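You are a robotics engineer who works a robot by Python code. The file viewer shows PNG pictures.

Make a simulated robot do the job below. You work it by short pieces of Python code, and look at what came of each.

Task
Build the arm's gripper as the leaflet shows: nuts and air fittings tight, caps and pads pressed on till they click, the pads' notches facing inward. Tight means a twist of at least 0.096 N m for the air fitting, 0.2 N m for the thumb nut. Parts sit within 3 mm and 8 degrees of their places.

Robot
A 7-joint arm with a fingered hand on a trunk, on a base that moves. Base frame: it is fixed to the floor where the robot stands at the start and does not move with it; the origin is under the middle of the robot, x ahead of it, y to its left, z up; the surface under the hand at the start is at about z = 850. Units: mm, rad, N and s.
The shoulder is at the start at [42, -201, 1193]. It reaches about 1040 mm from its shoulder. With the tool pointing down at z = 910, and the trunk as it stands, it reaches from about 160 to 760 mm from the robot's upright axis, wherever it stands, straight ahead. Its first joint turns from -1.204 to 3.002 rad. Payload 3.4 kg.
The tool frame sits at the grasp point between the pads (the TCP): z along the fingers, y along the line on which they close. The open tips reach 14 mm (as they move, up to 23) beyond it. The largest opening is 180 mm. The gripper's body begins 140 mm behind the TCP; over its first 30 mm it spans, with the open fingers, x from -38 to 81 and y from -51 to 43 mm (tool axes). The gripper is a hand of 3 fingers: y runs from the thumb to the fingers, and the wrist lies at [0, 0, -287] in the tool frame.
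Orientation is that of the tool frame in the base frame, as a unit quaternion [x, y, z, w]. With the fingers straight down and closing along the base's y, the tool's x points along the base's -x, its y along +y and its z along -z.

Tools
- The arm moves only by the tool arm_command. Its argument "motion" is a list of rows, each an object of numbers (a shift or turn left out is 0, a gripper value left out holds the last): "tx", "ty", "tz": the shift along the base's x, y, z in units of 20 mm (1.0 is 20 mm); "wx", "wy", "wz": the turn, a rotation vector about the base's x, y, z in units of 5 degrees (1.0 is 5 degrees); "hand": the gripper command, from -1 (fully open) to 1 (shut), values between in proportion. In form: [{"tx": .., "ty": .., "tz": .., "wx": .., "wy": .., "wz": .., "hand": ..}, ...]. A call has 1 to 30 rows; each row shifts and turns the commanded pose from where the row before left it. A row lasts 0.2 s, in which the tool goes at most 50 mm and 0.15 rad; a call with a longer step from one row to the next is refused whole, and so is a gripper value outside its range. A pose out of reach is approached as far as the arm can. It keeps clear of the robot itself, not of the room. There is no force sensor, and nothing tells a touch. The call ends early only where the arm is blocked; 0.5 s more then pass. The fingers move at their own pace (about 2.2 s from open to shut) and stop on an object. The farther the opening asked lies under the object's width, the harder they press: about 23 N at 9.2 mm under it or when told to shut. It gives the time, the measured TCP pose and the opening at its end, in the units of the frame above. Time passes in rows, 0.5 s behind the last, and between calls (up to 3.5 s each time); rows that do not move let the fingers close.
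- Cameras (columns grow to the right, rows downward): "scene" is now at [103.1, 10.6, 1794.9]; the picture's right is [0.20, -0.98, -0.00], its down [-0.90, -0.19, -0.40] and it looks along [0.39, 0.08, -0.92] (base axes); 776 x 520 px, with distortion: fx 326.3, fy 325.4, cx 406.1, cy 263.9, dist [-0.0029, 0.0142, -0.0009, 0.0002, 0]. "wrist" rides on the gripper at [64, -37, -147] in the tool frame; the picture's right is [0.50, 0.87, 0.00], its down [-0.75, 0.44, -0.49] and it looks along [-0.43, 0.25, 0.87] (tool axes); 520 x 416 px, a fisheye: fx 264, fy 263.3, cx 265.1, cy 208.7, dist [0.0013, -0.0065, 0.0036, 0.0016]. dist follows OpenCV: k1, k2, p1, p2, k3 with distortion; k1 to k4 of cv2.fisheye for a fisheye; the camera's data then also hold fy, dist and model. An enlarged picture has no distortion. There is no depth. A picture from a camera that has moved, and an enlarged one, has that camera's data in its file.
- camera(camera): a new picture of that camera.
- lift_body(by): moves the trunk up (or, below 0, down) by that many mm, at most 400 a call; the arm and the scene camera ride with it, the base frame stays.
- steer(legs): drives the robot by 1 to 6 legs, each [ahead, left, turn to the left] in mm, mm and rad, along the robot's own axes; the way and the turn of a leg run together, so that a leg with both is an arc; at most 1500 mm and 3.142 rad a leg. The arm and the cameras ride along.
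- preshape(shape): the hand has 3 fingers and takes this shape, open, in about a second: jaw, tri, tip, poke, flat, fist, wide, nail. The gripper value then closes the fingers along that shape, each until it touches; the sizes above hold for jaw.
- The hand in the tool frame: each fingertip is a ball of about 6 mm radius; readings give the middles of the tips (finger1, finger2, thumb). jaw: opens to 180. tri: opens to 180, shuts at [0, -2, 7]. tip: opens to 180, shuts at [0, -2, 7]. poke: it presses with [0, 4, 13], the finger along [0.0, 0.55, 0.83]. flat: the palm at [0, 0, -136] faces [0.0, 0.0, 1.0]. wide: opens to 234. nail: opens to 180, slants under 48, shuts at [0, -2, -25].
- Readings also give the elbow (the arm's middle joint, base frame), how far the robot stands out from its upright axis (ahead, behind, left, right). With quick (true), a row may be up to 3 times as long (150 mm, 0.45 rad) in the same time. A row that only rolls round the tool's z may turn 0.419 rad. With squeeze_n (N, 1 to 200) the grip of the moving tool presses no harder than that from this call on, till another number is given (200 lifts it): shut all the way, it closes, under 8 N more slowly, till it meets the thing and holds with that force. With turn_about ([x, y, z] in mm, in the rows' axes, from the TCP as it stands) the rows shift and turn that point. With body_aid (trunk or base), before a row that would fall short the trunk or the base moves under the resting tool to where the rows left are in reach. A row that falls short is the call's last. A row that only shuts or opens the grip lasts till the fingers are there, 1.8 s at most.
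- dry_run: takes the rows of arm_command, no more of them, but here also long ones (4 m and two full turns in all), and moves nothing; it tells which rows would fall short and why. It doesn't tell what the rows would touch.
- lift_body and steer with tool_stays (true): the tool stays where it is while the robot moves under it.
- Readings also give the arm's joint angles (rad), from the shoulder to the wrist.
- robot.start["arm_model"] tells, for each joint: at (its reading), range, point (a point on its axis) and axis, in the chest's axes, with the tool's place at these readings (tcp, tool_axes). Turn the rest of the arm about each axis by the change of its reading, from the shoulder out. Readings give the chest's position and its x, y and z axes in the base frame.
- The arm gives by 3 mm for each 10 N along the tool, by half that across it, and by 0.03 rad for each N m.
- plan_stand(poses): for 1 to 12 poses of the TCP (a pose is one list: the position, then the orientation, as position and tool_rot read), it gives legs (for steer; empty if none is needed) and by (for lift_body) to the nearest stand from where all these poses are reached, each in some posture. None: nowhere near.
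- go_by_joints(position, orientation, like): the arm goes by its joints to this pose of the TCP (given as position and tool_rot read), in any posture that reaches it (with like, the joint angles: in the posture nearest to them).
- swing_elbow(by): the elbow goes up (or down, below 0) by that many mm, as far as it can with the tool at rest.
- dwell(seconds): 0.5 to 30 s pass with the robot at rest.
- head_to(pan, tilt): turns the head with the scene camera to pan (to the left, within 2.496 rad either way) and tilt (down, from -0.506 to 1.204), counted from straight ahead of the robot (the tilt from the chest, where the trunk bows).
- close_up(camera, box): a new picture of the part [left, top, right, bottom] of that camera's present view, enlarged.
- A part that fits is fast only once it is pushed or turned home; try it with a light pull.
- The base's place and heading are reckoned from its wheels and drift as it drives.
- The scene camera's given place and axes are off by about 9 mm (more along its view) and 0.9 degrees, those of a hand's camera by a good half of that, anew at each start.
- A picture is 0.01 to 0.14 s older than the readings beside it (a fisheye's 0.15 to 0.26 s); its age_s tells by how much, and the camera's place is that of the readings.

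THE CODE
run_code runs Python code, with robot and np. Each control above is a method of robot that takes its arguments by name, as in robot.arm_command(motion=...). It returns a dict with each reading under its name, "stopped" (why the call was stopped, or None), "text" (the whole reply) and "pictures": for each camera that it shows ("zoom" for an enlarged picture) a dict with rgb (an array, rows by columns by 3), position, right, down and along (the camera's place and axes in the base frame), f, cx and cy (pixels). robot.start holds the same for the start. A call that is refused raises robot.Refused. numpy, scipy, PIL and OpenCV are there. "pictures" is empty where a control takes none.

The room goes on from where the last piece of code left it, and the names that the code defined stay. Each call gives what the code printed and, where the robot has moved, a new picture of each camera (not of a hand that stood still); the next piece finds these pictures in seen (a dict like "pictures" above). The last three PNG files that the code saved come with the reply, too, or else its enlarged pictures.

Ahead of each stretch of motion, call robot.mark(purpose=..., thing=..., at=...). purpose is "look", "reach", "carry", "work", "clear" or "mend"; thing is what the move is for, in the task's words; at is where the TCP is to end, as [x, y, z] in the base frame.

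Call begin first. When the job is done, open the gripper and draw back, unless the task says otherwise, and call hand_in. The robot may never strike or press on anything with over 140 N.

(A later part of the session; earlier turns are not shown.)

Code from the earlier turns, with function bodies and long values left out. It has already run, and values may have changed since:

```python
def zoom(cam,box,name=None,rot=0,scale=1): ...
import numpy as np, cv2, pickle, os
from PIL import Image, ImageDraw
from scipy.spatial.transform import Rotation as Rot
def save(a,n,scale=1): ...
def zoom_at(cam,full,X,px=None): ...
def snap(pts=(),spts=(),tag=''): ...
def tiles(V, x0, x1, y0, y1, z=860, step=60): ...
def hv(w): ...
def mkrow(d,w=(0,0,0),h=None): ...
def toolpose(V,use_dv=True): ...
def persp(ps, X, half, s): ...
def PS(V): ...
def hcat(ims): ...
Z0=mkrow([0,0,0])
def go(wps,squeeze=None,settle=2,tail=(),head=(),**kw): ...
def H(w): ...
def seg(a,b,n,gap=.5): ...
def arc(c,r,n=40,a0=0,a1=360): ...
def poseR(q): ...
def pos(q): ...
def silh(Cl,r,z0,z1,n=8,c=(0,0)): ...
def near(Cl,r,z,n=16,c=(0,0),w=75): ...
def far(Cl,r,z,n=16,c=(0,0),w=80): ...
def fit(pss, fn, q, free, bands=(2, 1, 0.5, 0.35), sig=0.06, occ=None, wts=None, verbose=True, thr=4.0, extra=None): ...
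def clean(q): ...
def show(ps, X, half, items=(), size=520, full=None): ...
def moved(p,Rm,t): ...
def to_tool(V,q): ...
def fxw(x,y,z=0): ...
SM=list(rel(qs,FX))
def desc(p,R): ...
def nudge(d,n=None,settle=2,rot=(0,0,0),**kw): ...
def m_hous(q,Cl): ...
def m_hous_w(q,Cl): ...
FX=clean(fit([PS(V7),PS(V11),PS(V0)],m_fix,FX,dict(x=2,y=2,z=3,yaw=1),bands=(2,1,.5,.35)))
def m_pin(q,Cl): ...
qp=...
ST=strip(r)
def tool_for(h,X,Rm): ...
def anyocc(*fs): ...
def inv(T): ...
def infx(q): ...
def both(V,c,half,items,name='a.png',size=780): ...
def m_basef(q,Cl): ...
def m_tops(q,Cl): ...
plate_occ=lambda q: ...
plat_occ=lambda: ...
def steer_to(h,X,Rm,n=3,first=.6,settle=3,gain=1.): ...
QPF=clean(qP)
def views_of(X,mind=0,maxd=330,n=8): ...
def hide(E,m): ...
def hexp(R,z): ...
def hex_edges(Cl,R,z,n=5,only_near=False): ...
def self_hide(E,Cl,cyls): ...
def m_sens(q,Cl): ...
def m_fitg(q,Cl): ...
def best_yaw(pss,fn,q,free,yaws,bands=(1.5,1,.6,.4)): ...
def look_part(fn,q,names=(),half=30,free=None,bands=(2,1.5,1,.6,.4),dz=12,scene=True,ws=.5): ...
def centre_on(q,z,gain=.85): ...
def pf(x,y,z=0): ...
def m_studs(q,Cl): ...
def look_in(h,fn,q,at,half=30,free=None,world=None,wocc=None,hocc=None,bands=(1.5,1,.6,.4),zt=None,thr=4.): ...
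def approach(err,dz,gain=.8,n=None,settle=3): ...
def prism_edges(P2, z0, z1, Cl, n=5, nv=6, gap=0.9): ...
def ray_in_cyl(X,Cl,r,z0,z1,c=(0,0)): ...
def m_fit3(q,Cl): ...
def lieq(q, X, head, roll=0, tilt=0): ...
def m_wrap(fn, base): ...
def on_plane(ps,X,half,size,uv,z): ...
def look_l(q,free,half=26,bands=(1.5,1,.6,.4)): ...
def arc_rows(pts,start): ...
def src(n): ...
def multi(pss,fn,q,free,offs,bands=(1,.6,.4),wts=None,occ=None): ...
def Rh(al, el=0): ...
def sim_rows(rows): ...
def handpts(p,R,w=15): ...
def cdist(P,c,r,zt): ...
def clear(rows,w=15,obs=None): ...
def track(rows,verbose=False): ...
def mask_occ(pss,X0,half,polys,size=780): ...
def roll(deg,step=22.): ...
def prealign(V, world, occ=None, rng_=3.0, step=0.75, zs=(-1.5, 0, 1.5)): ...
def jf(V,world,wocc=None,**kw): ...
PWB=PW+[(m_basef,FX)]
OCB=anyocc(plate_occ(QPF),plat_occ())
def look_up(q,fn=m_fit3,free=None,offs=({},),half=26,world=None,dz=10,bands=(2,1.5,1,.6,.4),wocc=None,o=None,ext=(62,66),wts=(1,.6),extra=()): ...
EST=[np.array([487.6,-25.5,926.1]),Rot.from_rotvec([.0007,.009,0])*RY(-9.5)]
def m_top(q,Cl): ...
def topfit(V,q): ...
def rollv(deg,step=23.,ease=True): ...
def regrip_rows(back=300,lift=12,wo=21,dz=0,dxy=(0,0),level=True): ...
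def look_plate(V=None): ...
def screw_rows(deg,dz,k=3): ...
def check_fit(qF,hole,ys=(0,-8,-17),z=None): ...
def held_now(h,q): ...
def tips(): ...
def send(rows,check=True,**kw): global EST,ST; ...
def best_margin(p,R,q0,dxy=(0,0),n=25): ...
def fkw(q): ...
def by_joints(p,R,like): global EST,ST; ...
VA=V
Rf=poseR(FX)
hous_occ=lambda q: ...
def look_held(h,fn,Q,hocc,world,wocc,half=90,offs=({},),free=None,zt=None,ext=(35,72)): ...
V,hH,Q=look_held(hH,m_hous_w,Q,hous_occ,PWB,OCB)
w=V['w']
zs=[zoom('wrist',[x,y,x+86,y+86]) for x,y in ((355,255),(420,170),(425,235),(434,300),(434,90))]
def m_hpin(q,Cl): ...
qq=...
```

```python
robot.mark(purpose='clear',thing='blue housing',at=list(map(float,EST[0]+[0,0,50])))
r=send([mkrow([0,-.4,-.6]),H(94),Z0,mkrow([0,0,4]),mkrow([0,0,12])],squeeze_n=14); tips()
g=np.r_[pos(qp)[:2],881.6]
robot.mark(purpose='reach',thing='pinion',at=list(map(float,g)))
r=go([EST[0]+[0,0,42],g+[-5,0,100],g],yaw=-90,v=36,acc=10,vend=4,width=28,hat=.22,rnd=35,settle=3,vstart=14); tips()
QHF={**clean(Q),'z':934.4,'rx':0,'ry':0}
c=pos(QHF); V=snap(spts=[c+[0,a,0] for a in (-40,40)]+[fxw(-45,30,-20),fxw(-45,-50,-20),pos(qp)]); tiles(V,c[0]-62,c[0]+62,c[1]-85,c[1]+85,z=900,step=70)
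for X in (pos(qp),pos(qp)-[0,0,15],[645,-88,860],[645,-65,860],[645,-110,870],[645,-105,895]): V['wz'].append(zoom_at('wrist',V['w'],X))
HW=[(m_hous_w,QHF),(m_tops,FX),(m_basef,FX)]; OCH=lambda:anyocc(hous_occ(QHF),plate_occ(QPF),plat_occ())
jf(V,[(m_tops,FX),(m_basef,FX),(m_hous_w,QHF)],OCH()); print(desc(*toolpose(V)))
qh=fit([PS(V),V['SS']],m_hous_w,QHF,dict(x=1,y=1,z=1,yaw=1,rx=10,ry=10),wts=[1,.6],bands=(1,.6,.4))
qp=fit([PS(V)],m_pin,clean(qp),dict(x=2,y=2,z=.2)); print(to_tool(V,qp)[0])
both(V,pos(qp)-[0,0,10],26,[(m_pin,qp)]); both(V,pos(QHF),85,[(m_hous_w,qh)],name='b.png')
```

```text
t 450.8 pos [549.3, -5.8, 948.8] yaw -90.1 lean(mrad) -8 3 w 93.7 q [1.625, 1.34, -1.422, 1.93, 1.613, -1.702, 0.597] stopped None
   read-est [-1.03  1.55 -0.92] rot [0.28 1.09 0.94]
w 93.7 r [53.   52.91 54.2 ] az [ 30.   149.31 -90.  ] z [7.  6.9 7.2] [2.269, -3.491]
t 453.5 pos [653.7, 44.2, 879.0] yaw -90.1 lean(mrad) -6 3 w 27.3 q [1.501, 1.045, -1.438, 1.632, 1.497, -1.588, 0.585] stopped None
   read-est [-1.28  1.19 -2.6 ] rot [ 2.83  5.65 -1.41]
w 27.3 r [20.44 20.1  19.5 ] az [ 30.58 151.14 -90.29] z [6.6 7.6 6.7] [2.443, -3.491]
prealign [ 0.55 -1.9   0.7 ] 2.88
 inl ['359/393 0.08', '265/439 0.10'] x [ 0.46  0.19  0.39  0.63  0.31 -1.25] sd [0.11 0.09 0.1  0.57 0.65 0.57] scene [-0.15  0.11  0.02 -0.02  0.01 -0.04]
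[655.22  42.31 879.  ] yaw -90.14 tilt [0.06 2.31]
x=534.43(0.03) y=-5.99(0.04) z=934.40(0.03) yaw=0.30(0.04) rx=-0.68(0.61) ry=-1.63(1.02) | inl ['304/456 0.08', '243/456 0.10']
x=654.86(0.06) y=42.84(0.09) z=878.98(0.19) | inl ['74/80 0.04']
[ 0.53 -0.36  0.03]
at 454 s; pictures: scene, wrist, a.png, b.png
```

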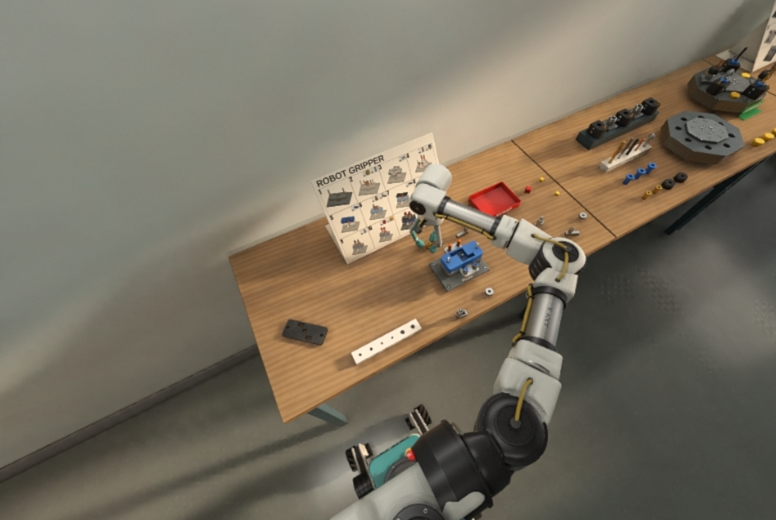

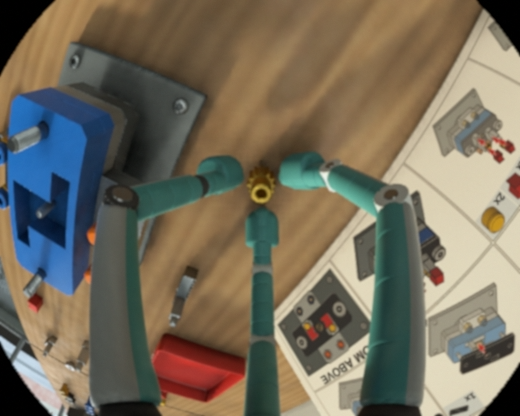

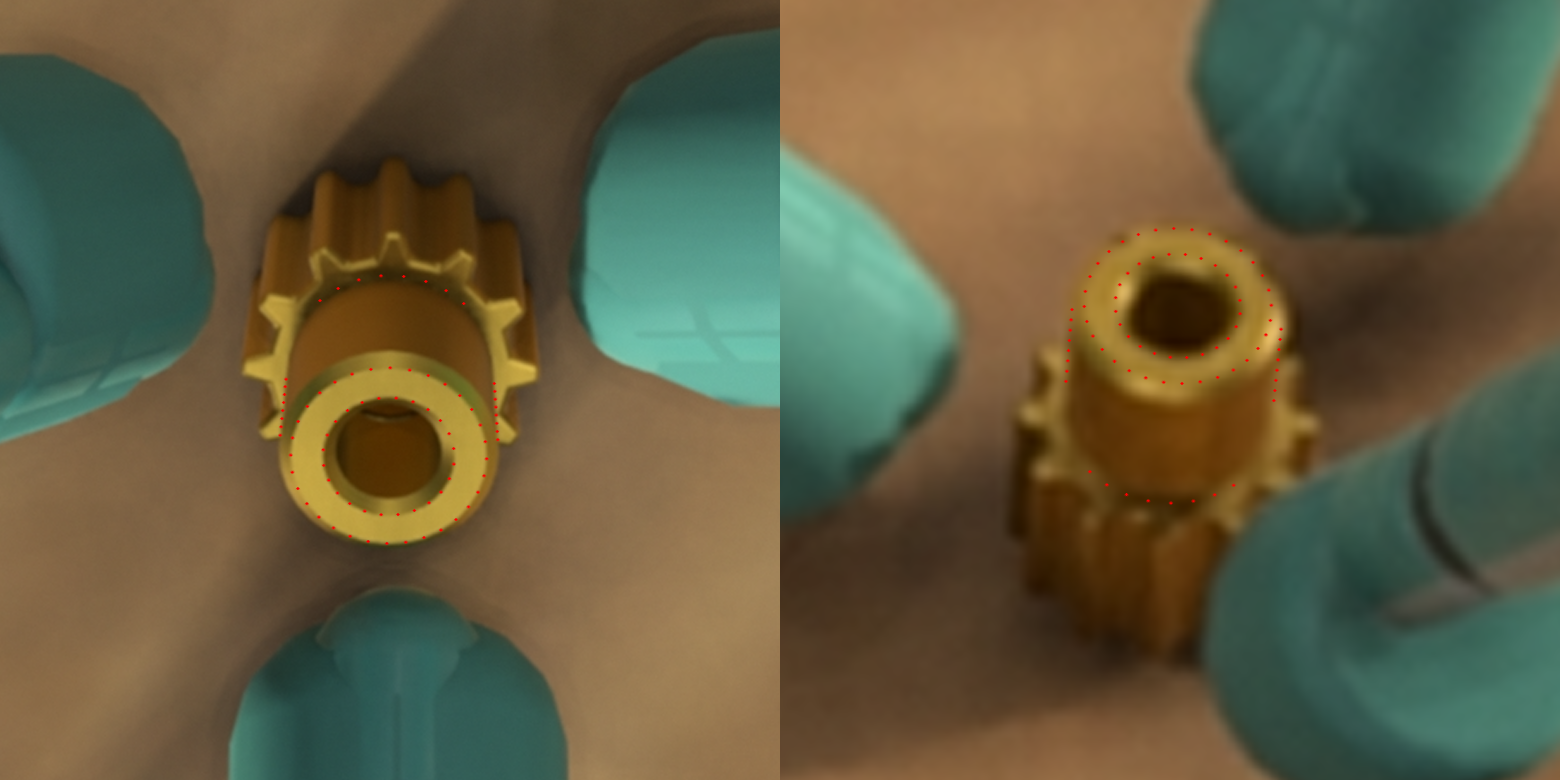

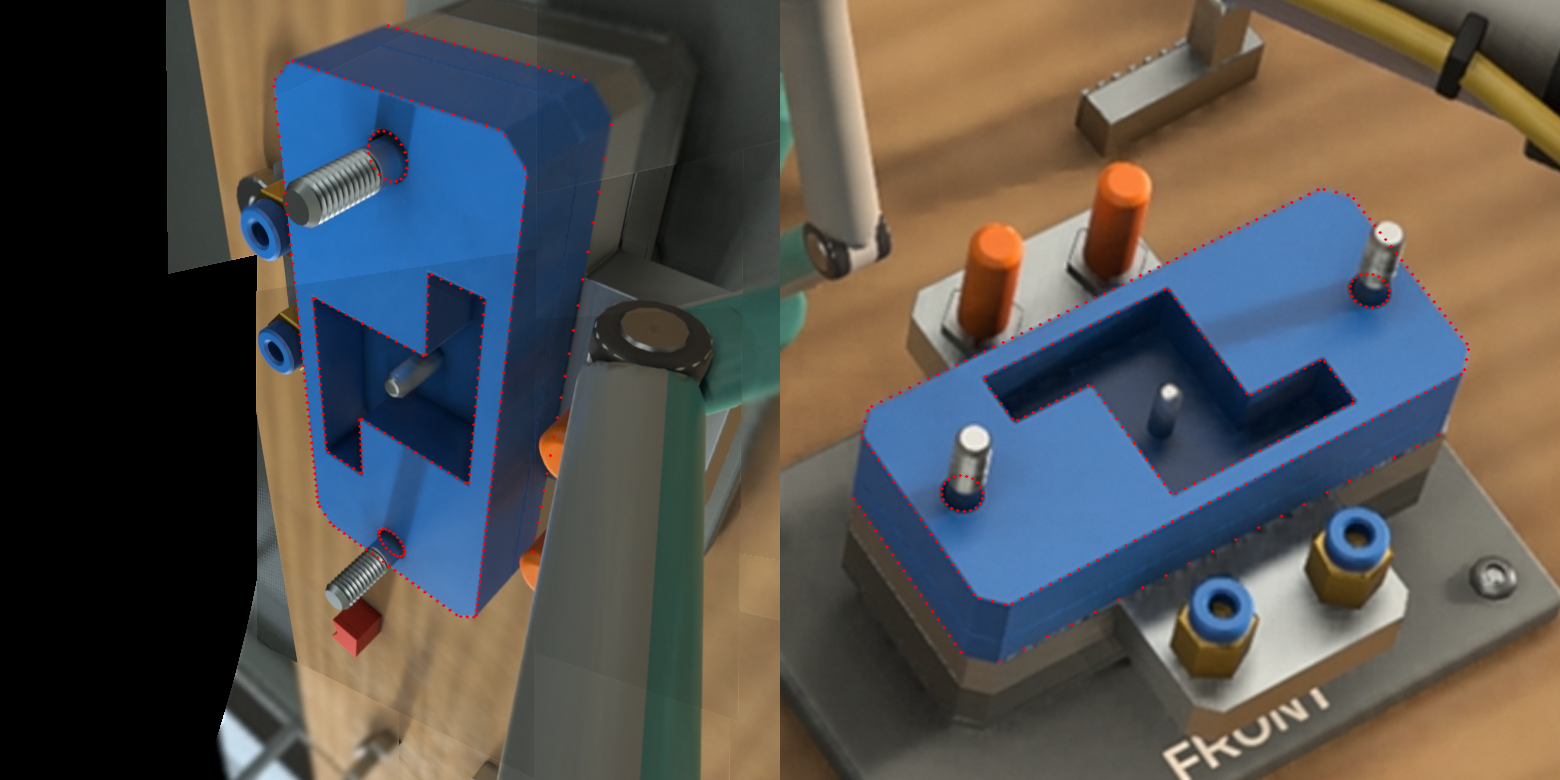

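```python
QHF.update(x=534.43,y=-5.99,z=934.4,yaw=.3); VR=V
zs=[zoom('wrist',b) for b in ([270,265,380,375],[282,282,368,368],[140,250,226,336])]
save(hcat([np.rot90(cv2.resize(zs[0]['rgb'],(780,780),interpolation=cv2.INTER_CUBIC),2),cv2.resize(zs[2]['rgb'],(780,780),interpolation=cv2.INTER_CUBIC)]),'a.png')
V['wz'].append(zs[2]); V['sz'].append(zoom_at('scene',V['s'],[645,-90,870])); V['SS']=[moved(p,*SM) for p in V['sz']]
# the leaflet's plane
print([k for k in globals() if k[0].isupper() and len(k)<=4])
both(V,[645,-90,872],42,[],name='b.png')
```

```text
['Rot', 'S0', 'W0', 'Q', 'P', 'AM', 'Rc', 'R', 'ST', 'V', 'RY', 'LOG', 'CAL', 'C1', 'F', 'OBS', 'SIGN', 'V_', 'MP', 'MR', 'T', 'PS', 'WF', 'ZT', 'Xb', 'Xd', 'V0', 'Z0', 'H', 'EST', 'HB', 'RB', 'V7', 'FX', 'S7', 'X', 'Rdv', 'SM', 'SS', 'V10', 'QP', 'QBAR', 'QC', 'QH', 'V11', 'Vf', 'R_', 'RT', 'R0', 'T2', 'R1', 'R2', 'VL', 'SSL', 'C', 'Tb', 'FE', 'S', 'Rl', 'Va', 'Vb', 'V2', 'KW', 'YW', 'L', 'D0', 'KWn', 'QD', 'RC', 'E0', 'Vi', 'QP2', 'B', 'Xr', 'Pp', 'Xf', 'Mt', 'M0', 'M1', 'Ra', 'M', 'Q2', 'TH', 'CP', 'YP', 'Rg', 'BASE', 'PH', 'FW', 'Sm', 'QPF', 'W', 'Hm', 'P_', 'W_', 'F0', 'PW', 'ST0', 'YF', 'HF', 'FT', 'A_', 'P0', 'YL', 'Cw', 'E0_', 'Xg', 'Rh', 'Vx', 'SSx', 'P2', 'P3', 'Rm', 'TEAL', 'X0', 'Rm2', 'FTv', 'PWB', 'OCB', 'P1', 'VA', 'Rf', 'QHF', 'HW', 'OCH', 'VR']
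at 454 s; pictures: a.png, b.png
```

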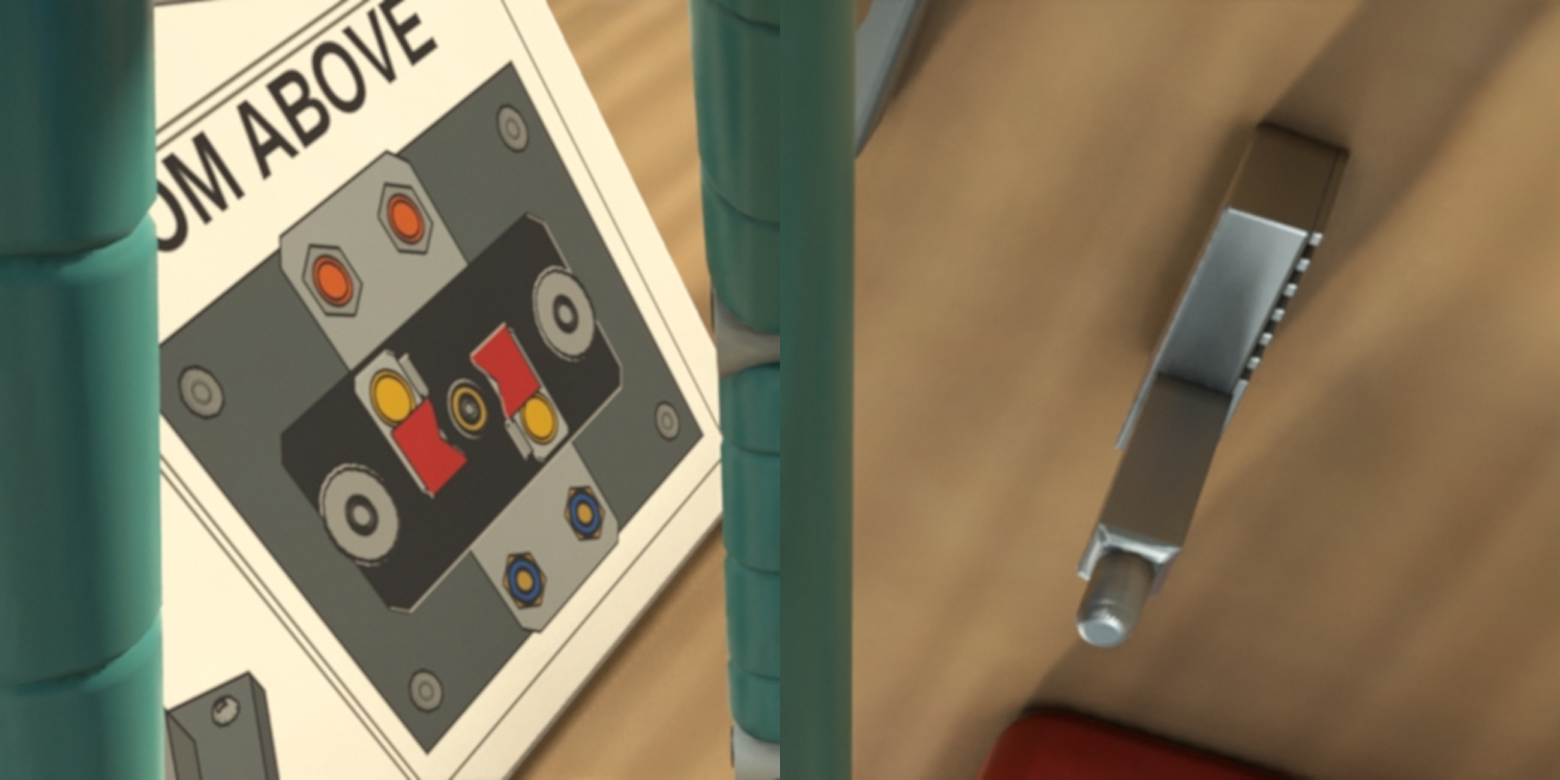

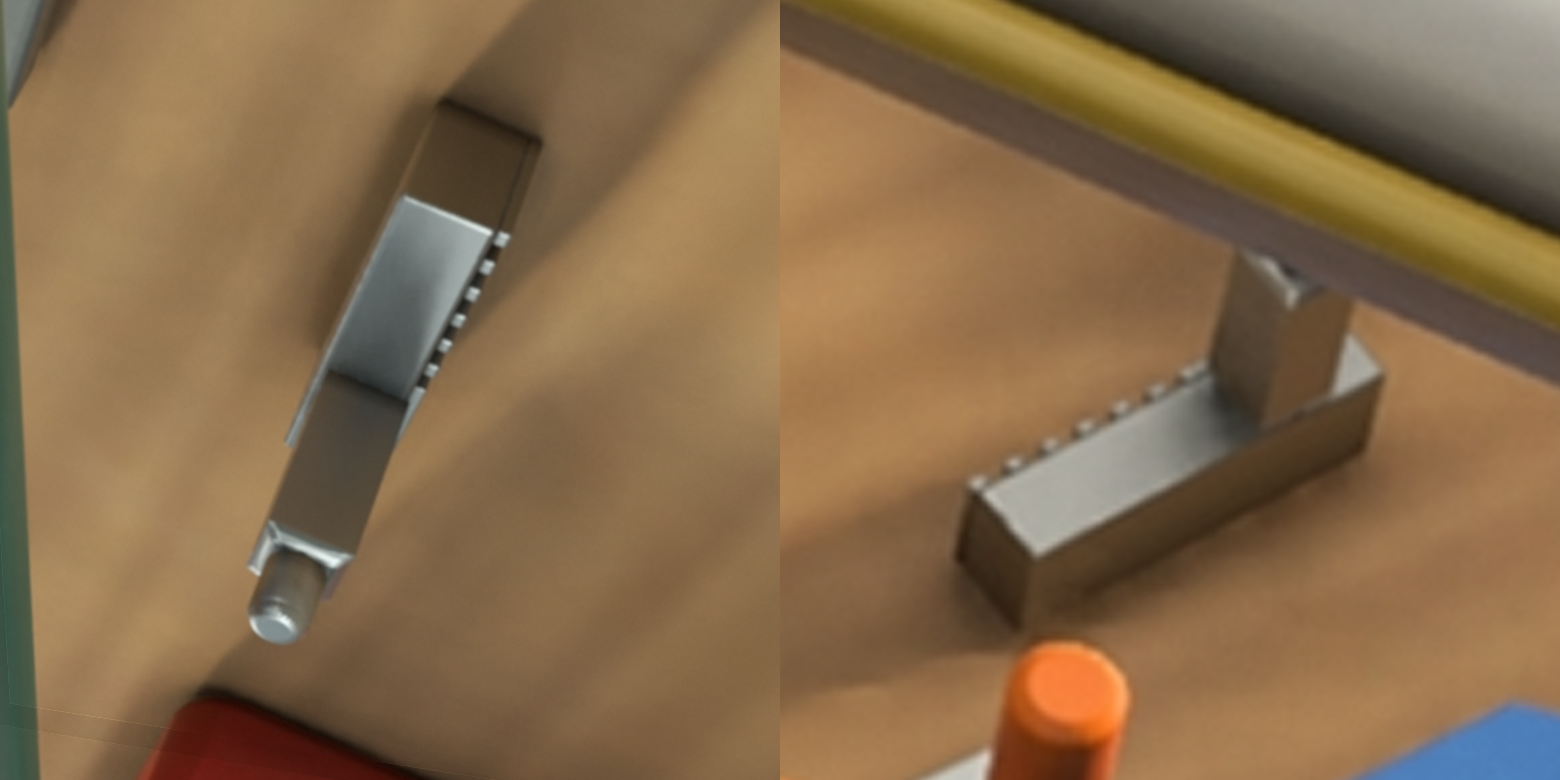

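```python
im=np.ascontiguousarray(np.rot90(cv2.resize(zs[0]['rgb'],(780,780),interpolation=cv2.INTER_CUBIC),2))
srcp=np.float32([[360,514],[565,314],[333,280],[405,217],[524,580],[584,513],[469,408]]); W_=np.float32([[0,54],[0,-54],[47,17],[47,-17],[-47,18],[-47,-18],[0,0]])
s=10; dst=np.c_[780-W_[:,1]*s,620-W_[:,0]*s].astype(np.float32); Hm,_=cv2.findHomography(srcp,dst); print(np.round((cv2.perspectiveTransform(srcp[None],Hm)[0]-dst)/s,2))
out=cv2.warpPerspective(im,Hm,(1560,1240),flags=cv2.INTER_CUBIC)[270:970]
for a in range(-70,71,10):
    out[::4,780-a*s]=(0,255,255); cv2.putText(out,str(a),(780-a*s+2,12),0,.45,(255,255,255),1)
for a in range(-30,31,10):
    out[350-a*s,::4]=(0,255,255); cv2.putText(out,str(a),(2,350-a*s-2),0,.45,(255,255,255),1)
save(out,'a.png')
def rect(x0,x1,y0,y1): return [[x0,y0],[x1,y0],[x1,y1],[x0,y1]]
def ray_in_box(X,Cl,lo,hi):
    d=Cl-X; d/=np.linalg.norm(d,axis=1,keepdims=True); t=np.arange(.8,70,.7); Y=X[:,None]+t[None,:,None]*d[:,None]
    return ((Y>np.array(lo)+.15)&(Y<np.array(hi)-.15)).all(-1).any(1)
def m_rack(q,Cl):
    # origin: middle of the post's foot on the bar's top; teeth toward +x, the long end toward +y
    a,b,l0,l1,hb,p,hp,hr,rp=[q[k] for k in ('a','b','l0','l1','hb','p','hp','hr','rp')]
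    E=np.vstack([prism_edges(rect(-a,b,-l0,l1),-hb,0,Cl,12,5),prism_edges(rect(-p,p,-p,p),0,hp,Cl,4,10),silh(Cl,rp,hp+2,hr-1.5,6),arc((0,0,hr),q['rt'],10),far(Cl,rp,hr-q['c'],8,w=70)])
    X=E[:,:3]; return hide(E,ray_in_box(X,Cl,[-a,-l0,-hb],[b,l1,0])|ray_in_box(X,Cl,[-p,-p,0],[p,p,hp])|ray_in_cyl(X,Cl,rp-.2,hp,hr-.8)|ray_in_box(X,Cl,[b,-l0,-hb],[b+1.7,l1,0]))
RK=dict(a=5,b=5,l0=12,l1=35,hb=15,p=4.5,hp=24,hr=34,rp=3,rt=1.9,c=1.)
def tri(vs):
    A=np.zeros((3,3)); b=np.zeros(3)
    for C,d in vs: M=np.eye(3)-np.outer(d,d); A+=M; b+=M@C
    return np.linalg.solve(A,b)
def ray_show(ps,X0,half,uv,size=780):
    im,e1,e2=persp(ps[:1],np.array(X0,float),half,1); C=ps[0]['position']; s=size/2/half; P=np.array(X0,float)+e1*(uv[0]/s-half)+e2*(uv[1]/s-half); d=P-C; return C,d/np.linalg.norm(d)
X0=[645,-90,872]
for nm,u1,u2,u3 in (('top corner',(405,197),(1035-780,556),None),('top corner teeth side',(490,232),(982-780,497),None),('bottom corner',(443,100),(1021-780,625),None),('post foot',(330,370),(1265-780,428),None),('far corner',(288,443),(1383-780,377),None),('post top',(270,525),(1295-780,310),None)):
    print(nm,tri([ray_show(PS(V),X0,42,u1),ray_show(V['SS'],X0,42,u2)]))
print('pin top',tri([ray_show(PS(V),X0,42,(272,626)),ray_show(PS(VA),[645,-88,868],40,(768-520,461),520)]))
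```

```text
[[-0.1  -0.1 ]
 [-0.05  0.05]
 [ 0.08  0.25]
 [-0.01 -0.25]
 [ 0.07 -0.01]
 [-0.    0.  ]
 [ 0.02  0.04]]
top corner [636.77 -68.06 865.85]
top corner teeth side [646.06 -67.28 865.86]
bottom corner [637.2  -68.69 850.95]
post foot [639.23 -99.74 865.45]
far corner [ 639.08 -115.29  865.5 ]
post top [639.06 -99.55 887.81]
pin top [ 643.63 -102.32  897.85]
at 454 s; pictures: a.png
```

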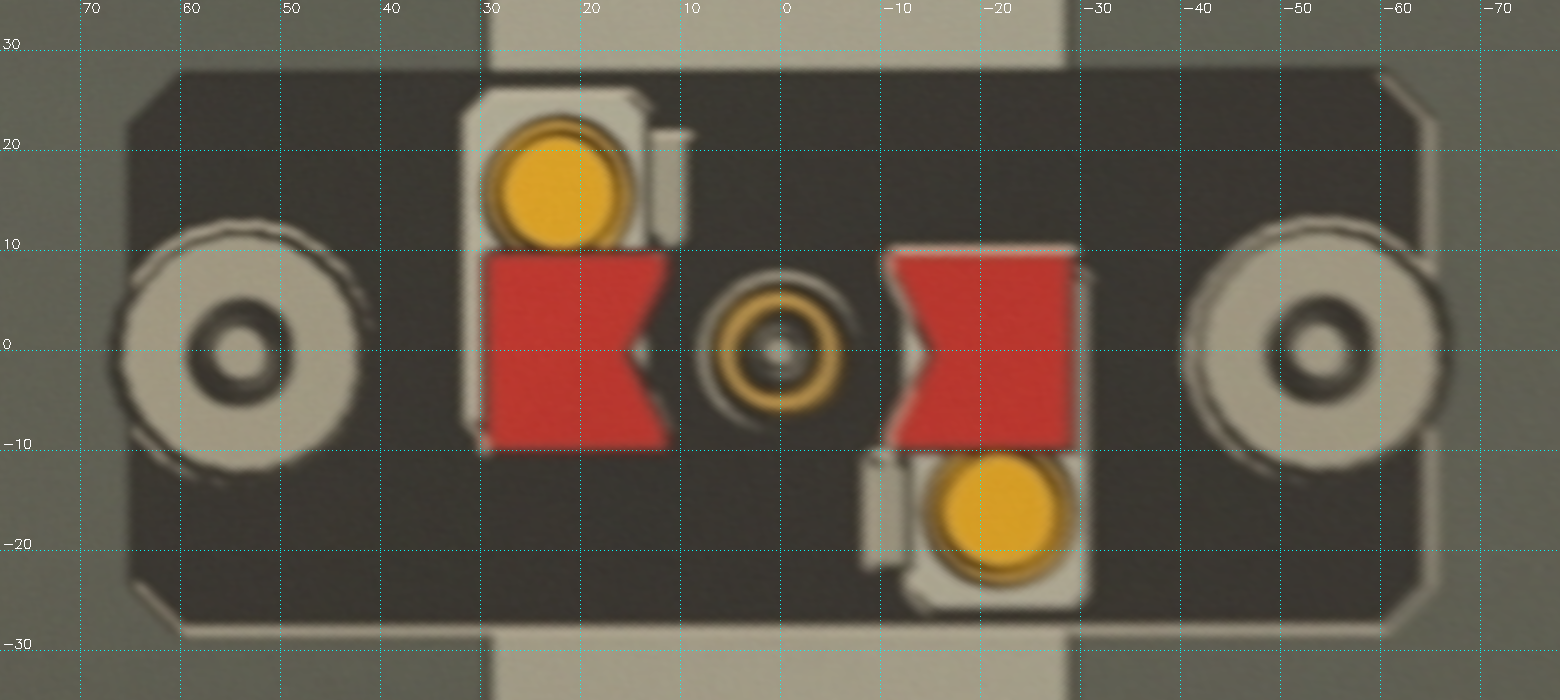

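```python
qRA={**RK,'x':643.7,'y':-103.3,'z':865.7,'yaw':2.5,'hp':23,'hr':32.5,'a':4.8,'b':4.8,'l1':35.5,'p':4.2}
views=[PS(VR),VR['SS'],PS(VA)]
qRA=fit(views,m_rack,qRA,dict(x=1,y=1,z=.5,yaw=2,a=.5,b=.5,l0=1,l1=1,hb=.5,p=.4,hp=1.5,hr=1.5,rp=.3,rt=.4),bands=(1.5,1,.6,.4),wts=[1,.6,.8])
save(hcat([show(ps,[644,-92,874],36,[(m_rack,qRA)],520) for ps in views]),'a.png')
```

```text
x=643.95(0.06) y=-102.27(0.11) z=865.56(0.14) yaw=3.10(0.20) a=5.26(0.09) b=5.17(0.13) l0=13.36(0.19) l1=34.61(0.16) hb=15.14(0.10) p=4.88(0.04) hp=24.08(0.20) hr=32.67(0.18) rp=3.41(0.07) rt=2.09(0.12) | inl ['85/218 0.07', '54/218 0.11', '85/218 0.10']
at 454 s; pictures: a.png
```

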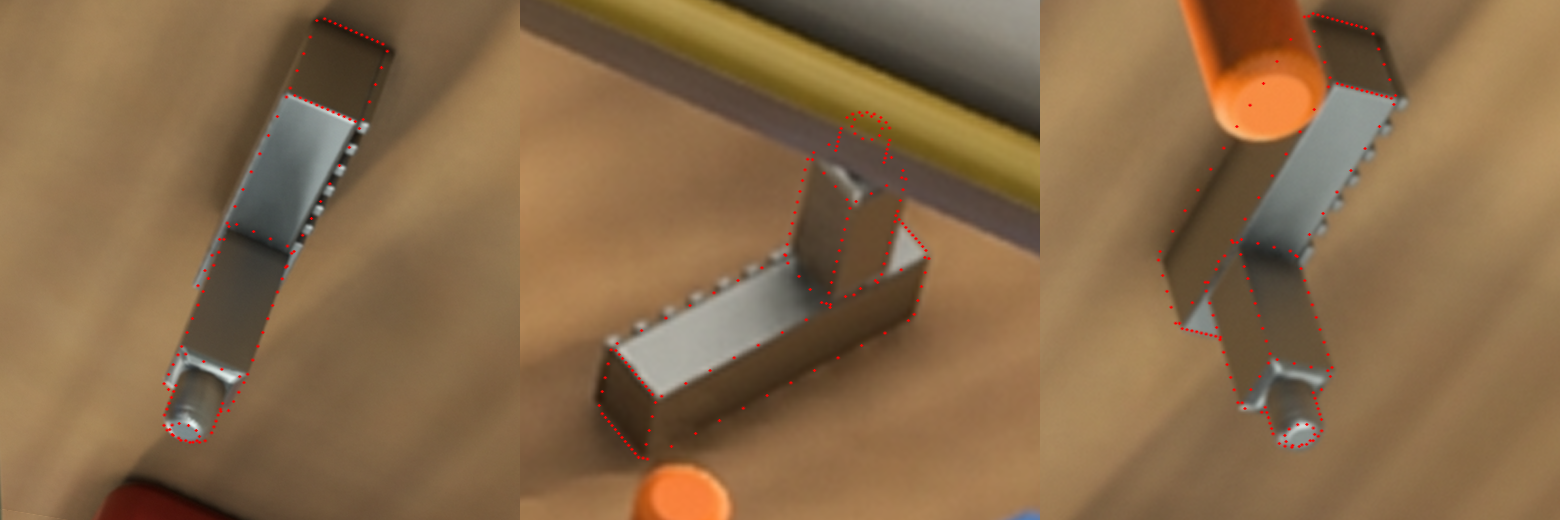

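```python
qRA=fit(views,m_rack,{**clean(qRA),'a':6,'b':4,'l0':12,'l1':36,'p':4.9,'x':644.5,'y':-103.5},dict(x=1,y=1,z=.5,yaw=2,a=.3,b=.3,l0=.5,l1=.5,hb=.5,p=.3,hp=1.5,hr=1.5,rp=.3,rt=.4),bands=(1,.6,.4),wts=[1,.6,.8])
save(hcat([show(ps,[644,-92,874],36,[(m_rack,qRA)],520) for ps in views]),'b.png')
d=np.r_[(pos(qp)-EST[0])[:2]*.85,2.7]
r=send([mkrow(d/2,h=hv(21)),mkrow(d/2),Z0,H(0),Z0,Z0,Z0],squeeze_n=7); tips()
rad=np.hypot(*np.array(ST['fingertips'])[:,:2].T); assert rad.max()<14.5 and rad.min()>9
hw=lambda x,y,z=0:pos(QHF)+poseR(QHF)@np.array([x,y,z],float)
hP=(np.array([0,0,2.7]),to_tool(V,{**qp,'yaw':0})[1])
g=hw(0,0,-1+28.2+6)+[0,0,2.7]
robot.mark(purpose='carry',thing='pinion',at=list(map(float,hw(0,0,15))))
r=go([EST[0]+[0,0,108],g+[12,5,20],g],yaw=-90,v=28,acc=6,vend=3,rnd=35,settle=3,squeeze=8); tips()
def m_pin2(q,Cl): return np.vstack([m_pin(q,Cl),far(Cl,q['rh'],-.8,12,w=80)])
V,qp2=look_up(held_now(hP,{**clean(qp),'yaw':0,'rx':0,'ry':0}),fn=m_pin2,free=dict(x=1.5,y=1.5,z=1.5,rx=30,ry=30),world=HW,wocc=OCH(),ext=(62,88),dz=15,offs=[dict(x=a,y=b,z=z) for a in (-1,1) for b in (-1,1) for z in (-1,1)])
print('bore bottom - pin',pos(qp2)-poseR(qp2)[:,2]*28.2-hw(0,0,-1))
```

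```text
x=644.35(0.07) y=-103.24(0.13) z=865.67(0.13) yaw=3.13(0.22) a=5.71(0.11) b=4.07(0.11) l0=12.26(0.15) l1=35.70(0.12) hb=15.16(0.10) p=4.67(0.04) hp=23.14(0.15) hr=32.18(0.15) rp=3.22(0.10) rt=2.08(0.12) | inl ['83/218 0.08', '69/218 0.10', '51/218 0.09']
t 455.6 pos [654.2, 44.5, 882.6] yaw -90.1 lean(mrad) -4 1 w 10.8 q [1.503, 1.045, -1.435, 1.632, 1.499, -1.593, 0.586] stopped None
   read-est [-0.71  1.74  0.9 ] rot [1.36 1.93 0.97]
w 10.8 r [12.14 10.55 11.1 ] az [ 30.15 148.57 -88.45] z [6.9 7.2 7.3] [2.443, -3.491]
t 458.9 pos [533.4, -3.9, 972.1] yaw -89.7 lean(mrad) 1 -1 w 10.2 q [1.587, 1.372, -1.328, 1.983, 1.63, -1.749, 0.609] stopped None
   read-est [-1.03  2.09  1.8 ] rot [-1.41 -1.41  5.66]
w 10.2 r [10.76 10.55 11.1 ] az [ 35.17 148.57 -88.45] z [7.4 7.2 7.3] [2.269, -3.491]
prealign [-0.15 -0.5  -0.7 ] 2.56
 inl ['217/268 0.08', '210/360 0.10'] x [-0.12 -0.13  0.14  1.54 -0.16 -1.86] sd [0.14 0.17 0.09 0.71 0.61 0.55] scene [ 0.12 -0.16  0.1  -0.01  0.01 -0.1 ]
tool [533.72  -5.24 971.74] yaw -89.64 tilt [ 0.3  -3.39] vs est [-0.71  0.75  1.44]
x=534.10(0.14) y=-5.10(0.23) z=968.90(0.53) rx=-14.32(11.92) ry=-0.97(18.18) | inl ['50/92 0.04', '17/92 0.11']
in tool [0.14 0.37 2.84]
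bore bottom - pin [-0.31  0.49  7.3 ]
at 459 s; pictures: scene, wrist, b.png, a.png
```

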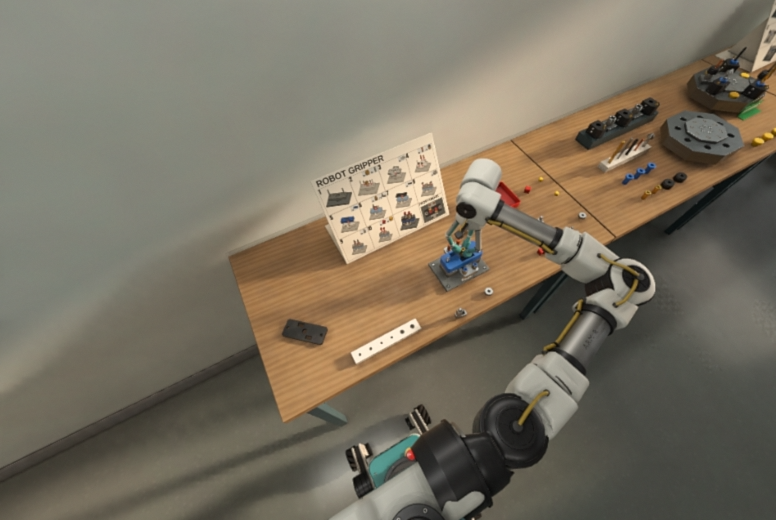

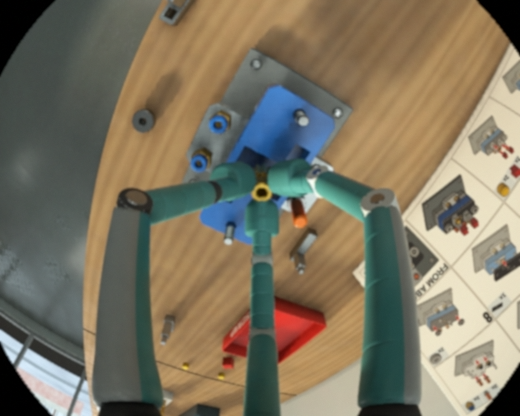

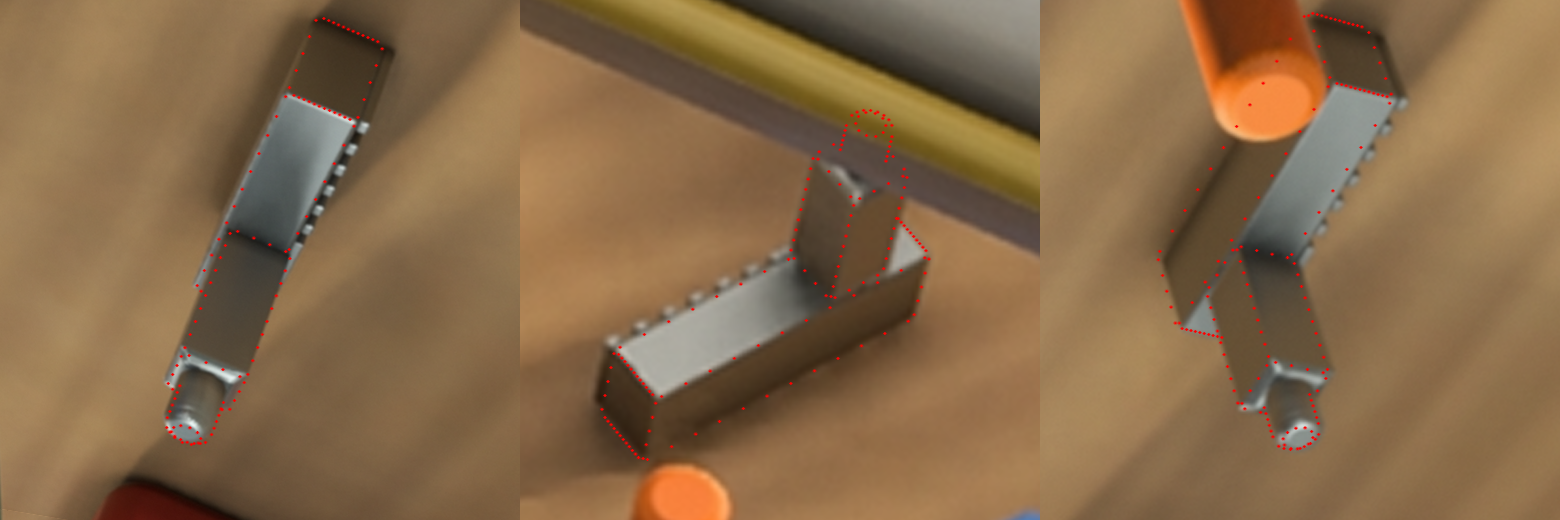

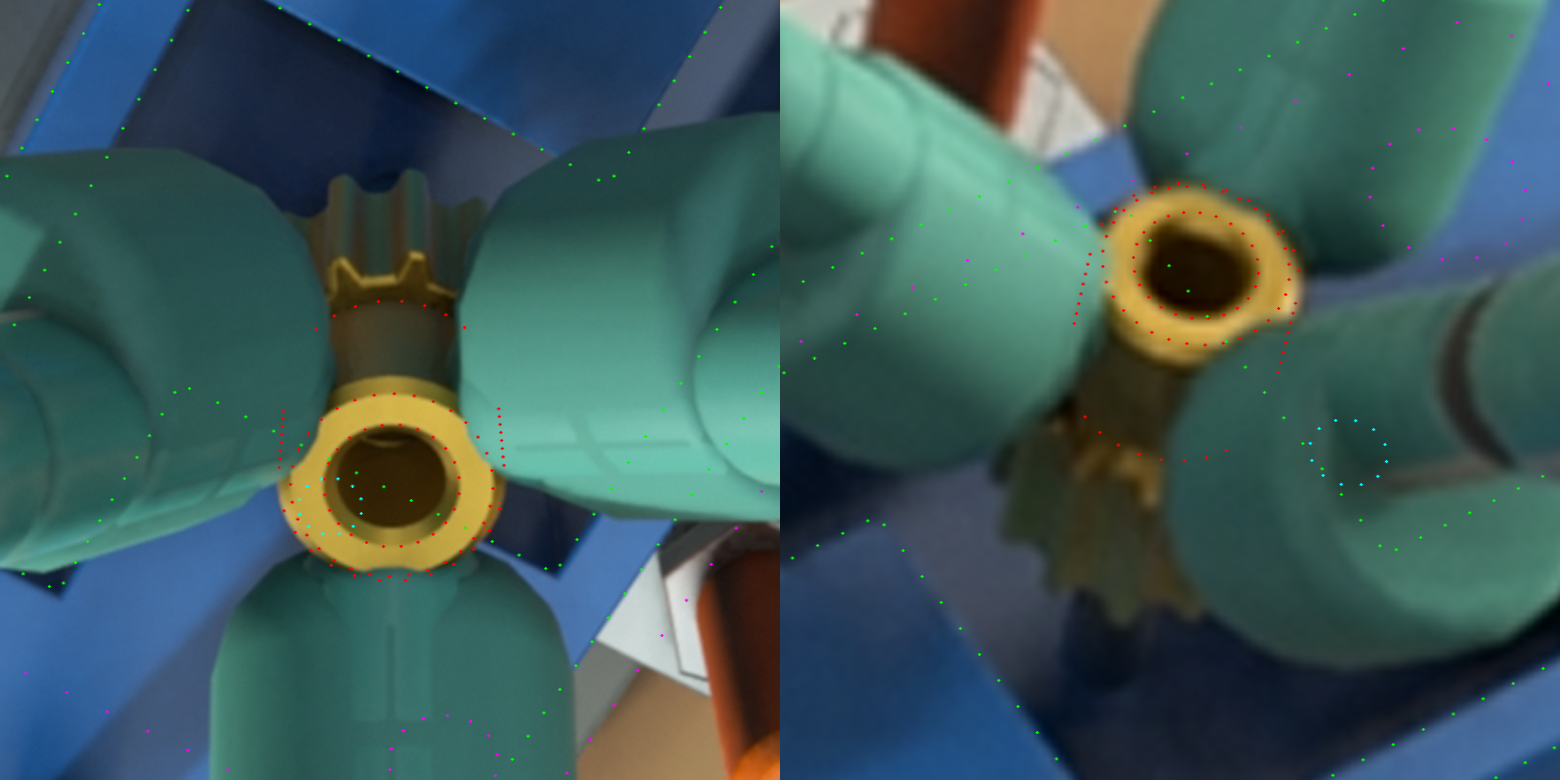

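```python
def m_gear(q,Cl):
    out=[m_pin2(q,Cl)]; az=np.arctan2(Cl[1],Cl[0])
    for k in range(12):
        a=np.radians(30*k); u=np.array([np.cos(a),np.sin(a),0]); v=np.array([-u[1],u[0],0]); da=abs((a-az+np.pi)%(2*np.pi)-np.pi)
        P=[u*q['rr']-v*q['wr'],u*q['rg']-v*q['wt'],u*q['rg']+v*q['wt'],u*q['rr']+v*q['wr']]
        for z,lim in ((-q['hh'],1.7),(-q['H'],.62)):
            E=np.vstack([seg(P[0]+[0,0,z],P[1]+[0,0,z],2,.5),seg(P[1]+[0,0,z],P[2]+[0,0,z],2,.2),seg(P[2]+[0,0,z],P[3]+[0,0,z],2,.5)]); out.append(hide(E,np.full(len(E),da>lim)))
    return np.vstack(out)
G0={**clean(qp),'yaw':-1,'rr':7.9,'wr':1.25,'rg':10.,'wt':.55,'H':28.2,'rx':0,'ry':0}
G0=fit([PS(VR),VR['SS']],m_gear,G0,dict(yaw=3,wr=.3,rg=.4,wt=.2,H=.4,hh=.3),bands=(.8,.5,.35),wts=[1,.5])
qg=multi([PS(V),V['SS']],m_gear,{**clean(G0),'x':qp2['x'],'y':qp2['y'],'z':qp2['z'],'yaw':-11},dict(x=1,y=1,z=1,yaw=5,rx=50,ry=50),[dict(rx=a,ry=b) for a in (0,25,50) for b in (0,25)],bands=(.8,.5,.35),wts=[1,.6])
print('bore bottom - pin',pos(qg)-poseR(qg)[:,2]*G0['H']-hw(0,0,-1))
save(hcat([show(PS(VR),pos(G0)-[0,0,14],18,[(m_gear,G0)],520),show(PS(V),pos(qg)-[0,0,14],18,[(m_gear,qg)],520),show(V['SS'],pos(qg)-[0,0,14],18,[(m_gear,qg)],520)]),'a.png')
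```

```text
yaw=-1.92(0.35) wr=1.19(0.12) rg=9.86(0.07) wt=0.54(0.09) H=28.07(0.31) hh=13.26(0.12) | inl ['123/236 0.05', '52/236 0.12']
x=533.93(0.11) y=-4.79(0.17) z=969.55(0.40) yaw=-11.44(1.09) rx=4.10(8.32) ry=31.46(6.69) | inl ['63/236 0.05', '24/236 0.10']
bore bottom - pin [-1.39  1.31  8.1 ]
at 459 s; pictures: a.png
```

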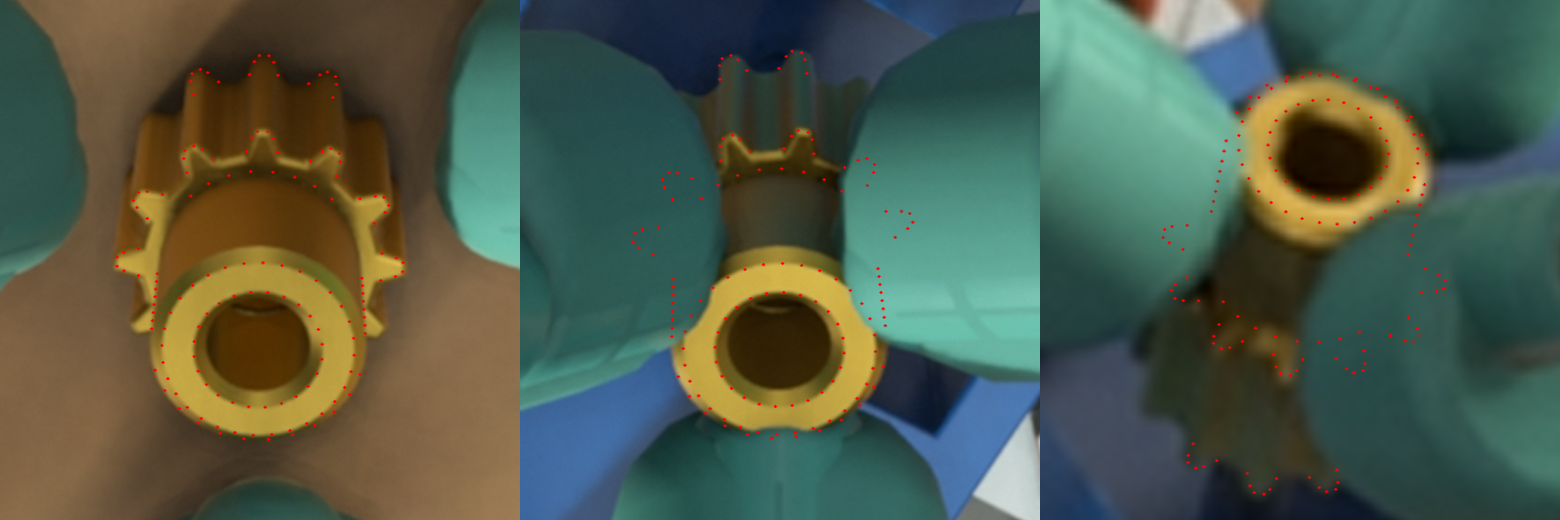

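```python
qg=clean(qg); hP=to_tool(V,qg); Rp=Rot.from_euler('z',-13,degrees=True).as_matrix()
g,Rg=tool_for(hP,hw(0,0,-1+28.1+2.5),Rp); d=g-EST[0]; rv=(Rg*EST[1].inv()).as_rotvec(); print(d,rv)
r=send([mkrow(d*[.5,.5,.35],rv*.45),mkrow(d*[.42,.42,.35],rv*.45),mkrow(d*[0,0,.3])]+[Z0]*3)
V,qg=look_up(held_now(hP,qg),fn=m_gear,free=dict(x=1,y=1,z=1,rx=20,ry=20,yaw=4),world=HW,wocc=OCH(),ext=(62,88),dz=15,offs=[dict(x=a,y=b) for a in (-.5,.5) for b in (-.5,.5)],bands=(1,.6,.4))
err=pos(qg)-poseR(qg)[:,2]*28.1-hw(0,0,-1); print('bore bottom - pin',err)
```

```text
[ 0.42 -1.18 -5.56] [-0.   -0.03 -0.03]
t 460.2 pos [532.6, -4.7, 965.4] yaw -91.0 lean(mrad) 30 -2 w 10.2 q [1.571, 1.393, -1.332, 2.009, 1.609, -1.71, 0.635] stopped None
   read-est [-1.51  1.63 -0.78] rot [2.5  1.92 1.26]
prealign [ 0.9 -0.5  0. ] 2.46
 inl ['216/267 0.07', '201/359 0.10'] x [-0.28 -0.18  0.06  0.79 -1.34 -1.7 ] sd [0.14 0.15 0.09 0.68 0.63 0.53] scene [-0.1   0.09  0.01 -0.04  0.02 -0.06]
tool [533.88  -6.07 965.42] yaw -91.07 tilt [ -1.51 -28.44] vs est [-0.22  0.26 -0.76]
x=534.08(0.13) y=-5.56(0.20) z=963.33(0.45) rx=4.00(6.36) ry=-1.92(7.29) yaw=-12.30(1.03) | inl ['64/236 0.05', '18/236 0.08']
in tool [0.51 0.13 2.09]
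bore bottom - pin [-0.3   0.54  1.83]
at 460 s; pictures: scene, wrist, a.png
```

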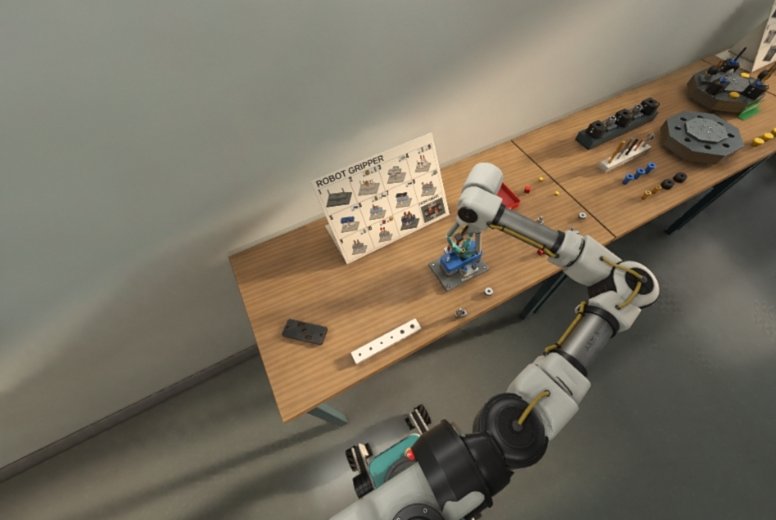

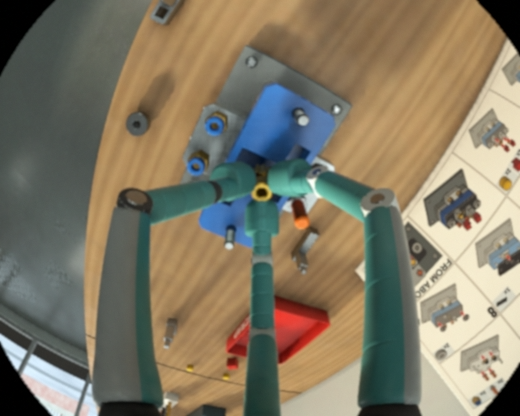

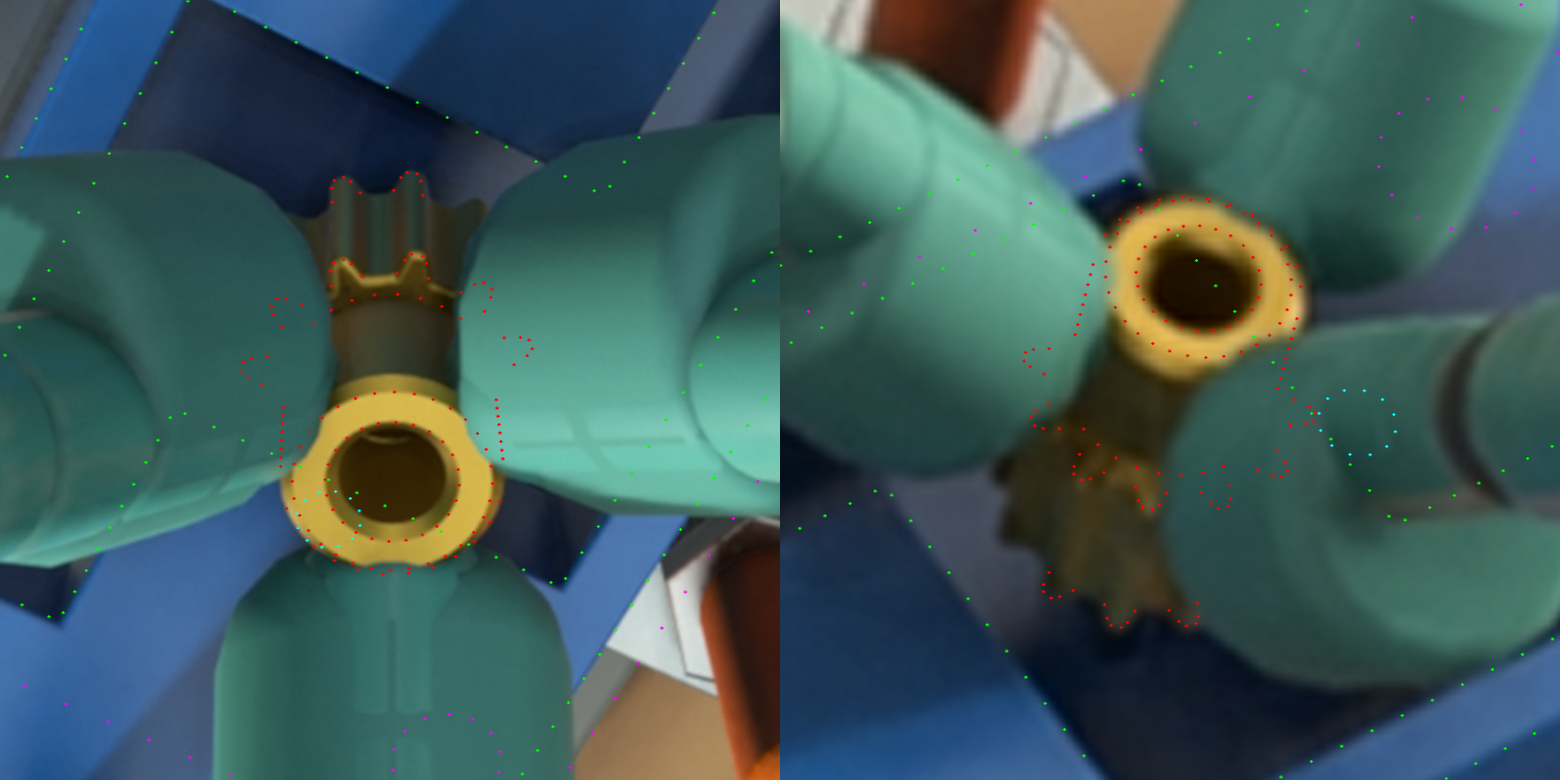

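```python
hP=to_tool(V,qg)
r=send([mkrow([.25,-.45,-1]),mkrow([0,0,-2]),mkrow([0,0,-3]),mkrow([0,0,-4.5]),mkrow([0,0,-3.8]),mkrow([0,0,-2])]+[Z0]*3); tips()
V,qg=look_up(held_now(hP,qg),fn=m_gear,free=dict(x=1,y=1,z=1,rx=20,ry=20,yaw=4),world=HW,wocc=OCH(),ext=(62,88),dz=10,offs=[dict(z=a) for a in (-.5,.5)],bands=(1,.6,.4))
print('top in housing',pos(qg)-hw(0,0,0))
```

```text
t 462.1 pos [533.0, -4.4, 949.6] yaw -91.1 lean(mrad) 32 -7 w 10.9 q [1.541, 1.401, -1.344, 2.021, 1.583, -1.672, 0.639] stopped None
   read-est [-1.13  2.12  0.48] rot [-5.85 -4.02 -1.17]
w 10.9 r [10.74 10.55 11.1 ] az [ 27.76 148.57 -88.45] z [6.9 7.2 7.3] [2.269, -3.491]
prealign [-0.15 -1.2  -0.7 ] 2.37
 inl ['196/254 0.08', '159/309 0.10'] x [ 0.02 -0.05  0.62  1.91  0.02 -1.58] sd [0.15 0.15 0.1  0.75 0.73 0.58] scene [ 0.03  0.    0.06 -0.04  0.03 -0.07]
tool [533.82  -5.8  949.51] yaw -91.08 tilt [ -5.98 -34.6 ] vs est [-0.32  0.72  0.39]
x=534.08(0.14) y=-5.35(0.22) z=947.28(0.50) rx=-2.17(7.98) ry=-9.57(6.97) yaw=-11.90(1.18) | inl ['67/236 0.06', '18/236 0.10']
in tool [0.46 0.18 2.24]
top in housing [-0.35  0.64 12.88]
at 462 s; pictures: scene, wrist, a.png
```

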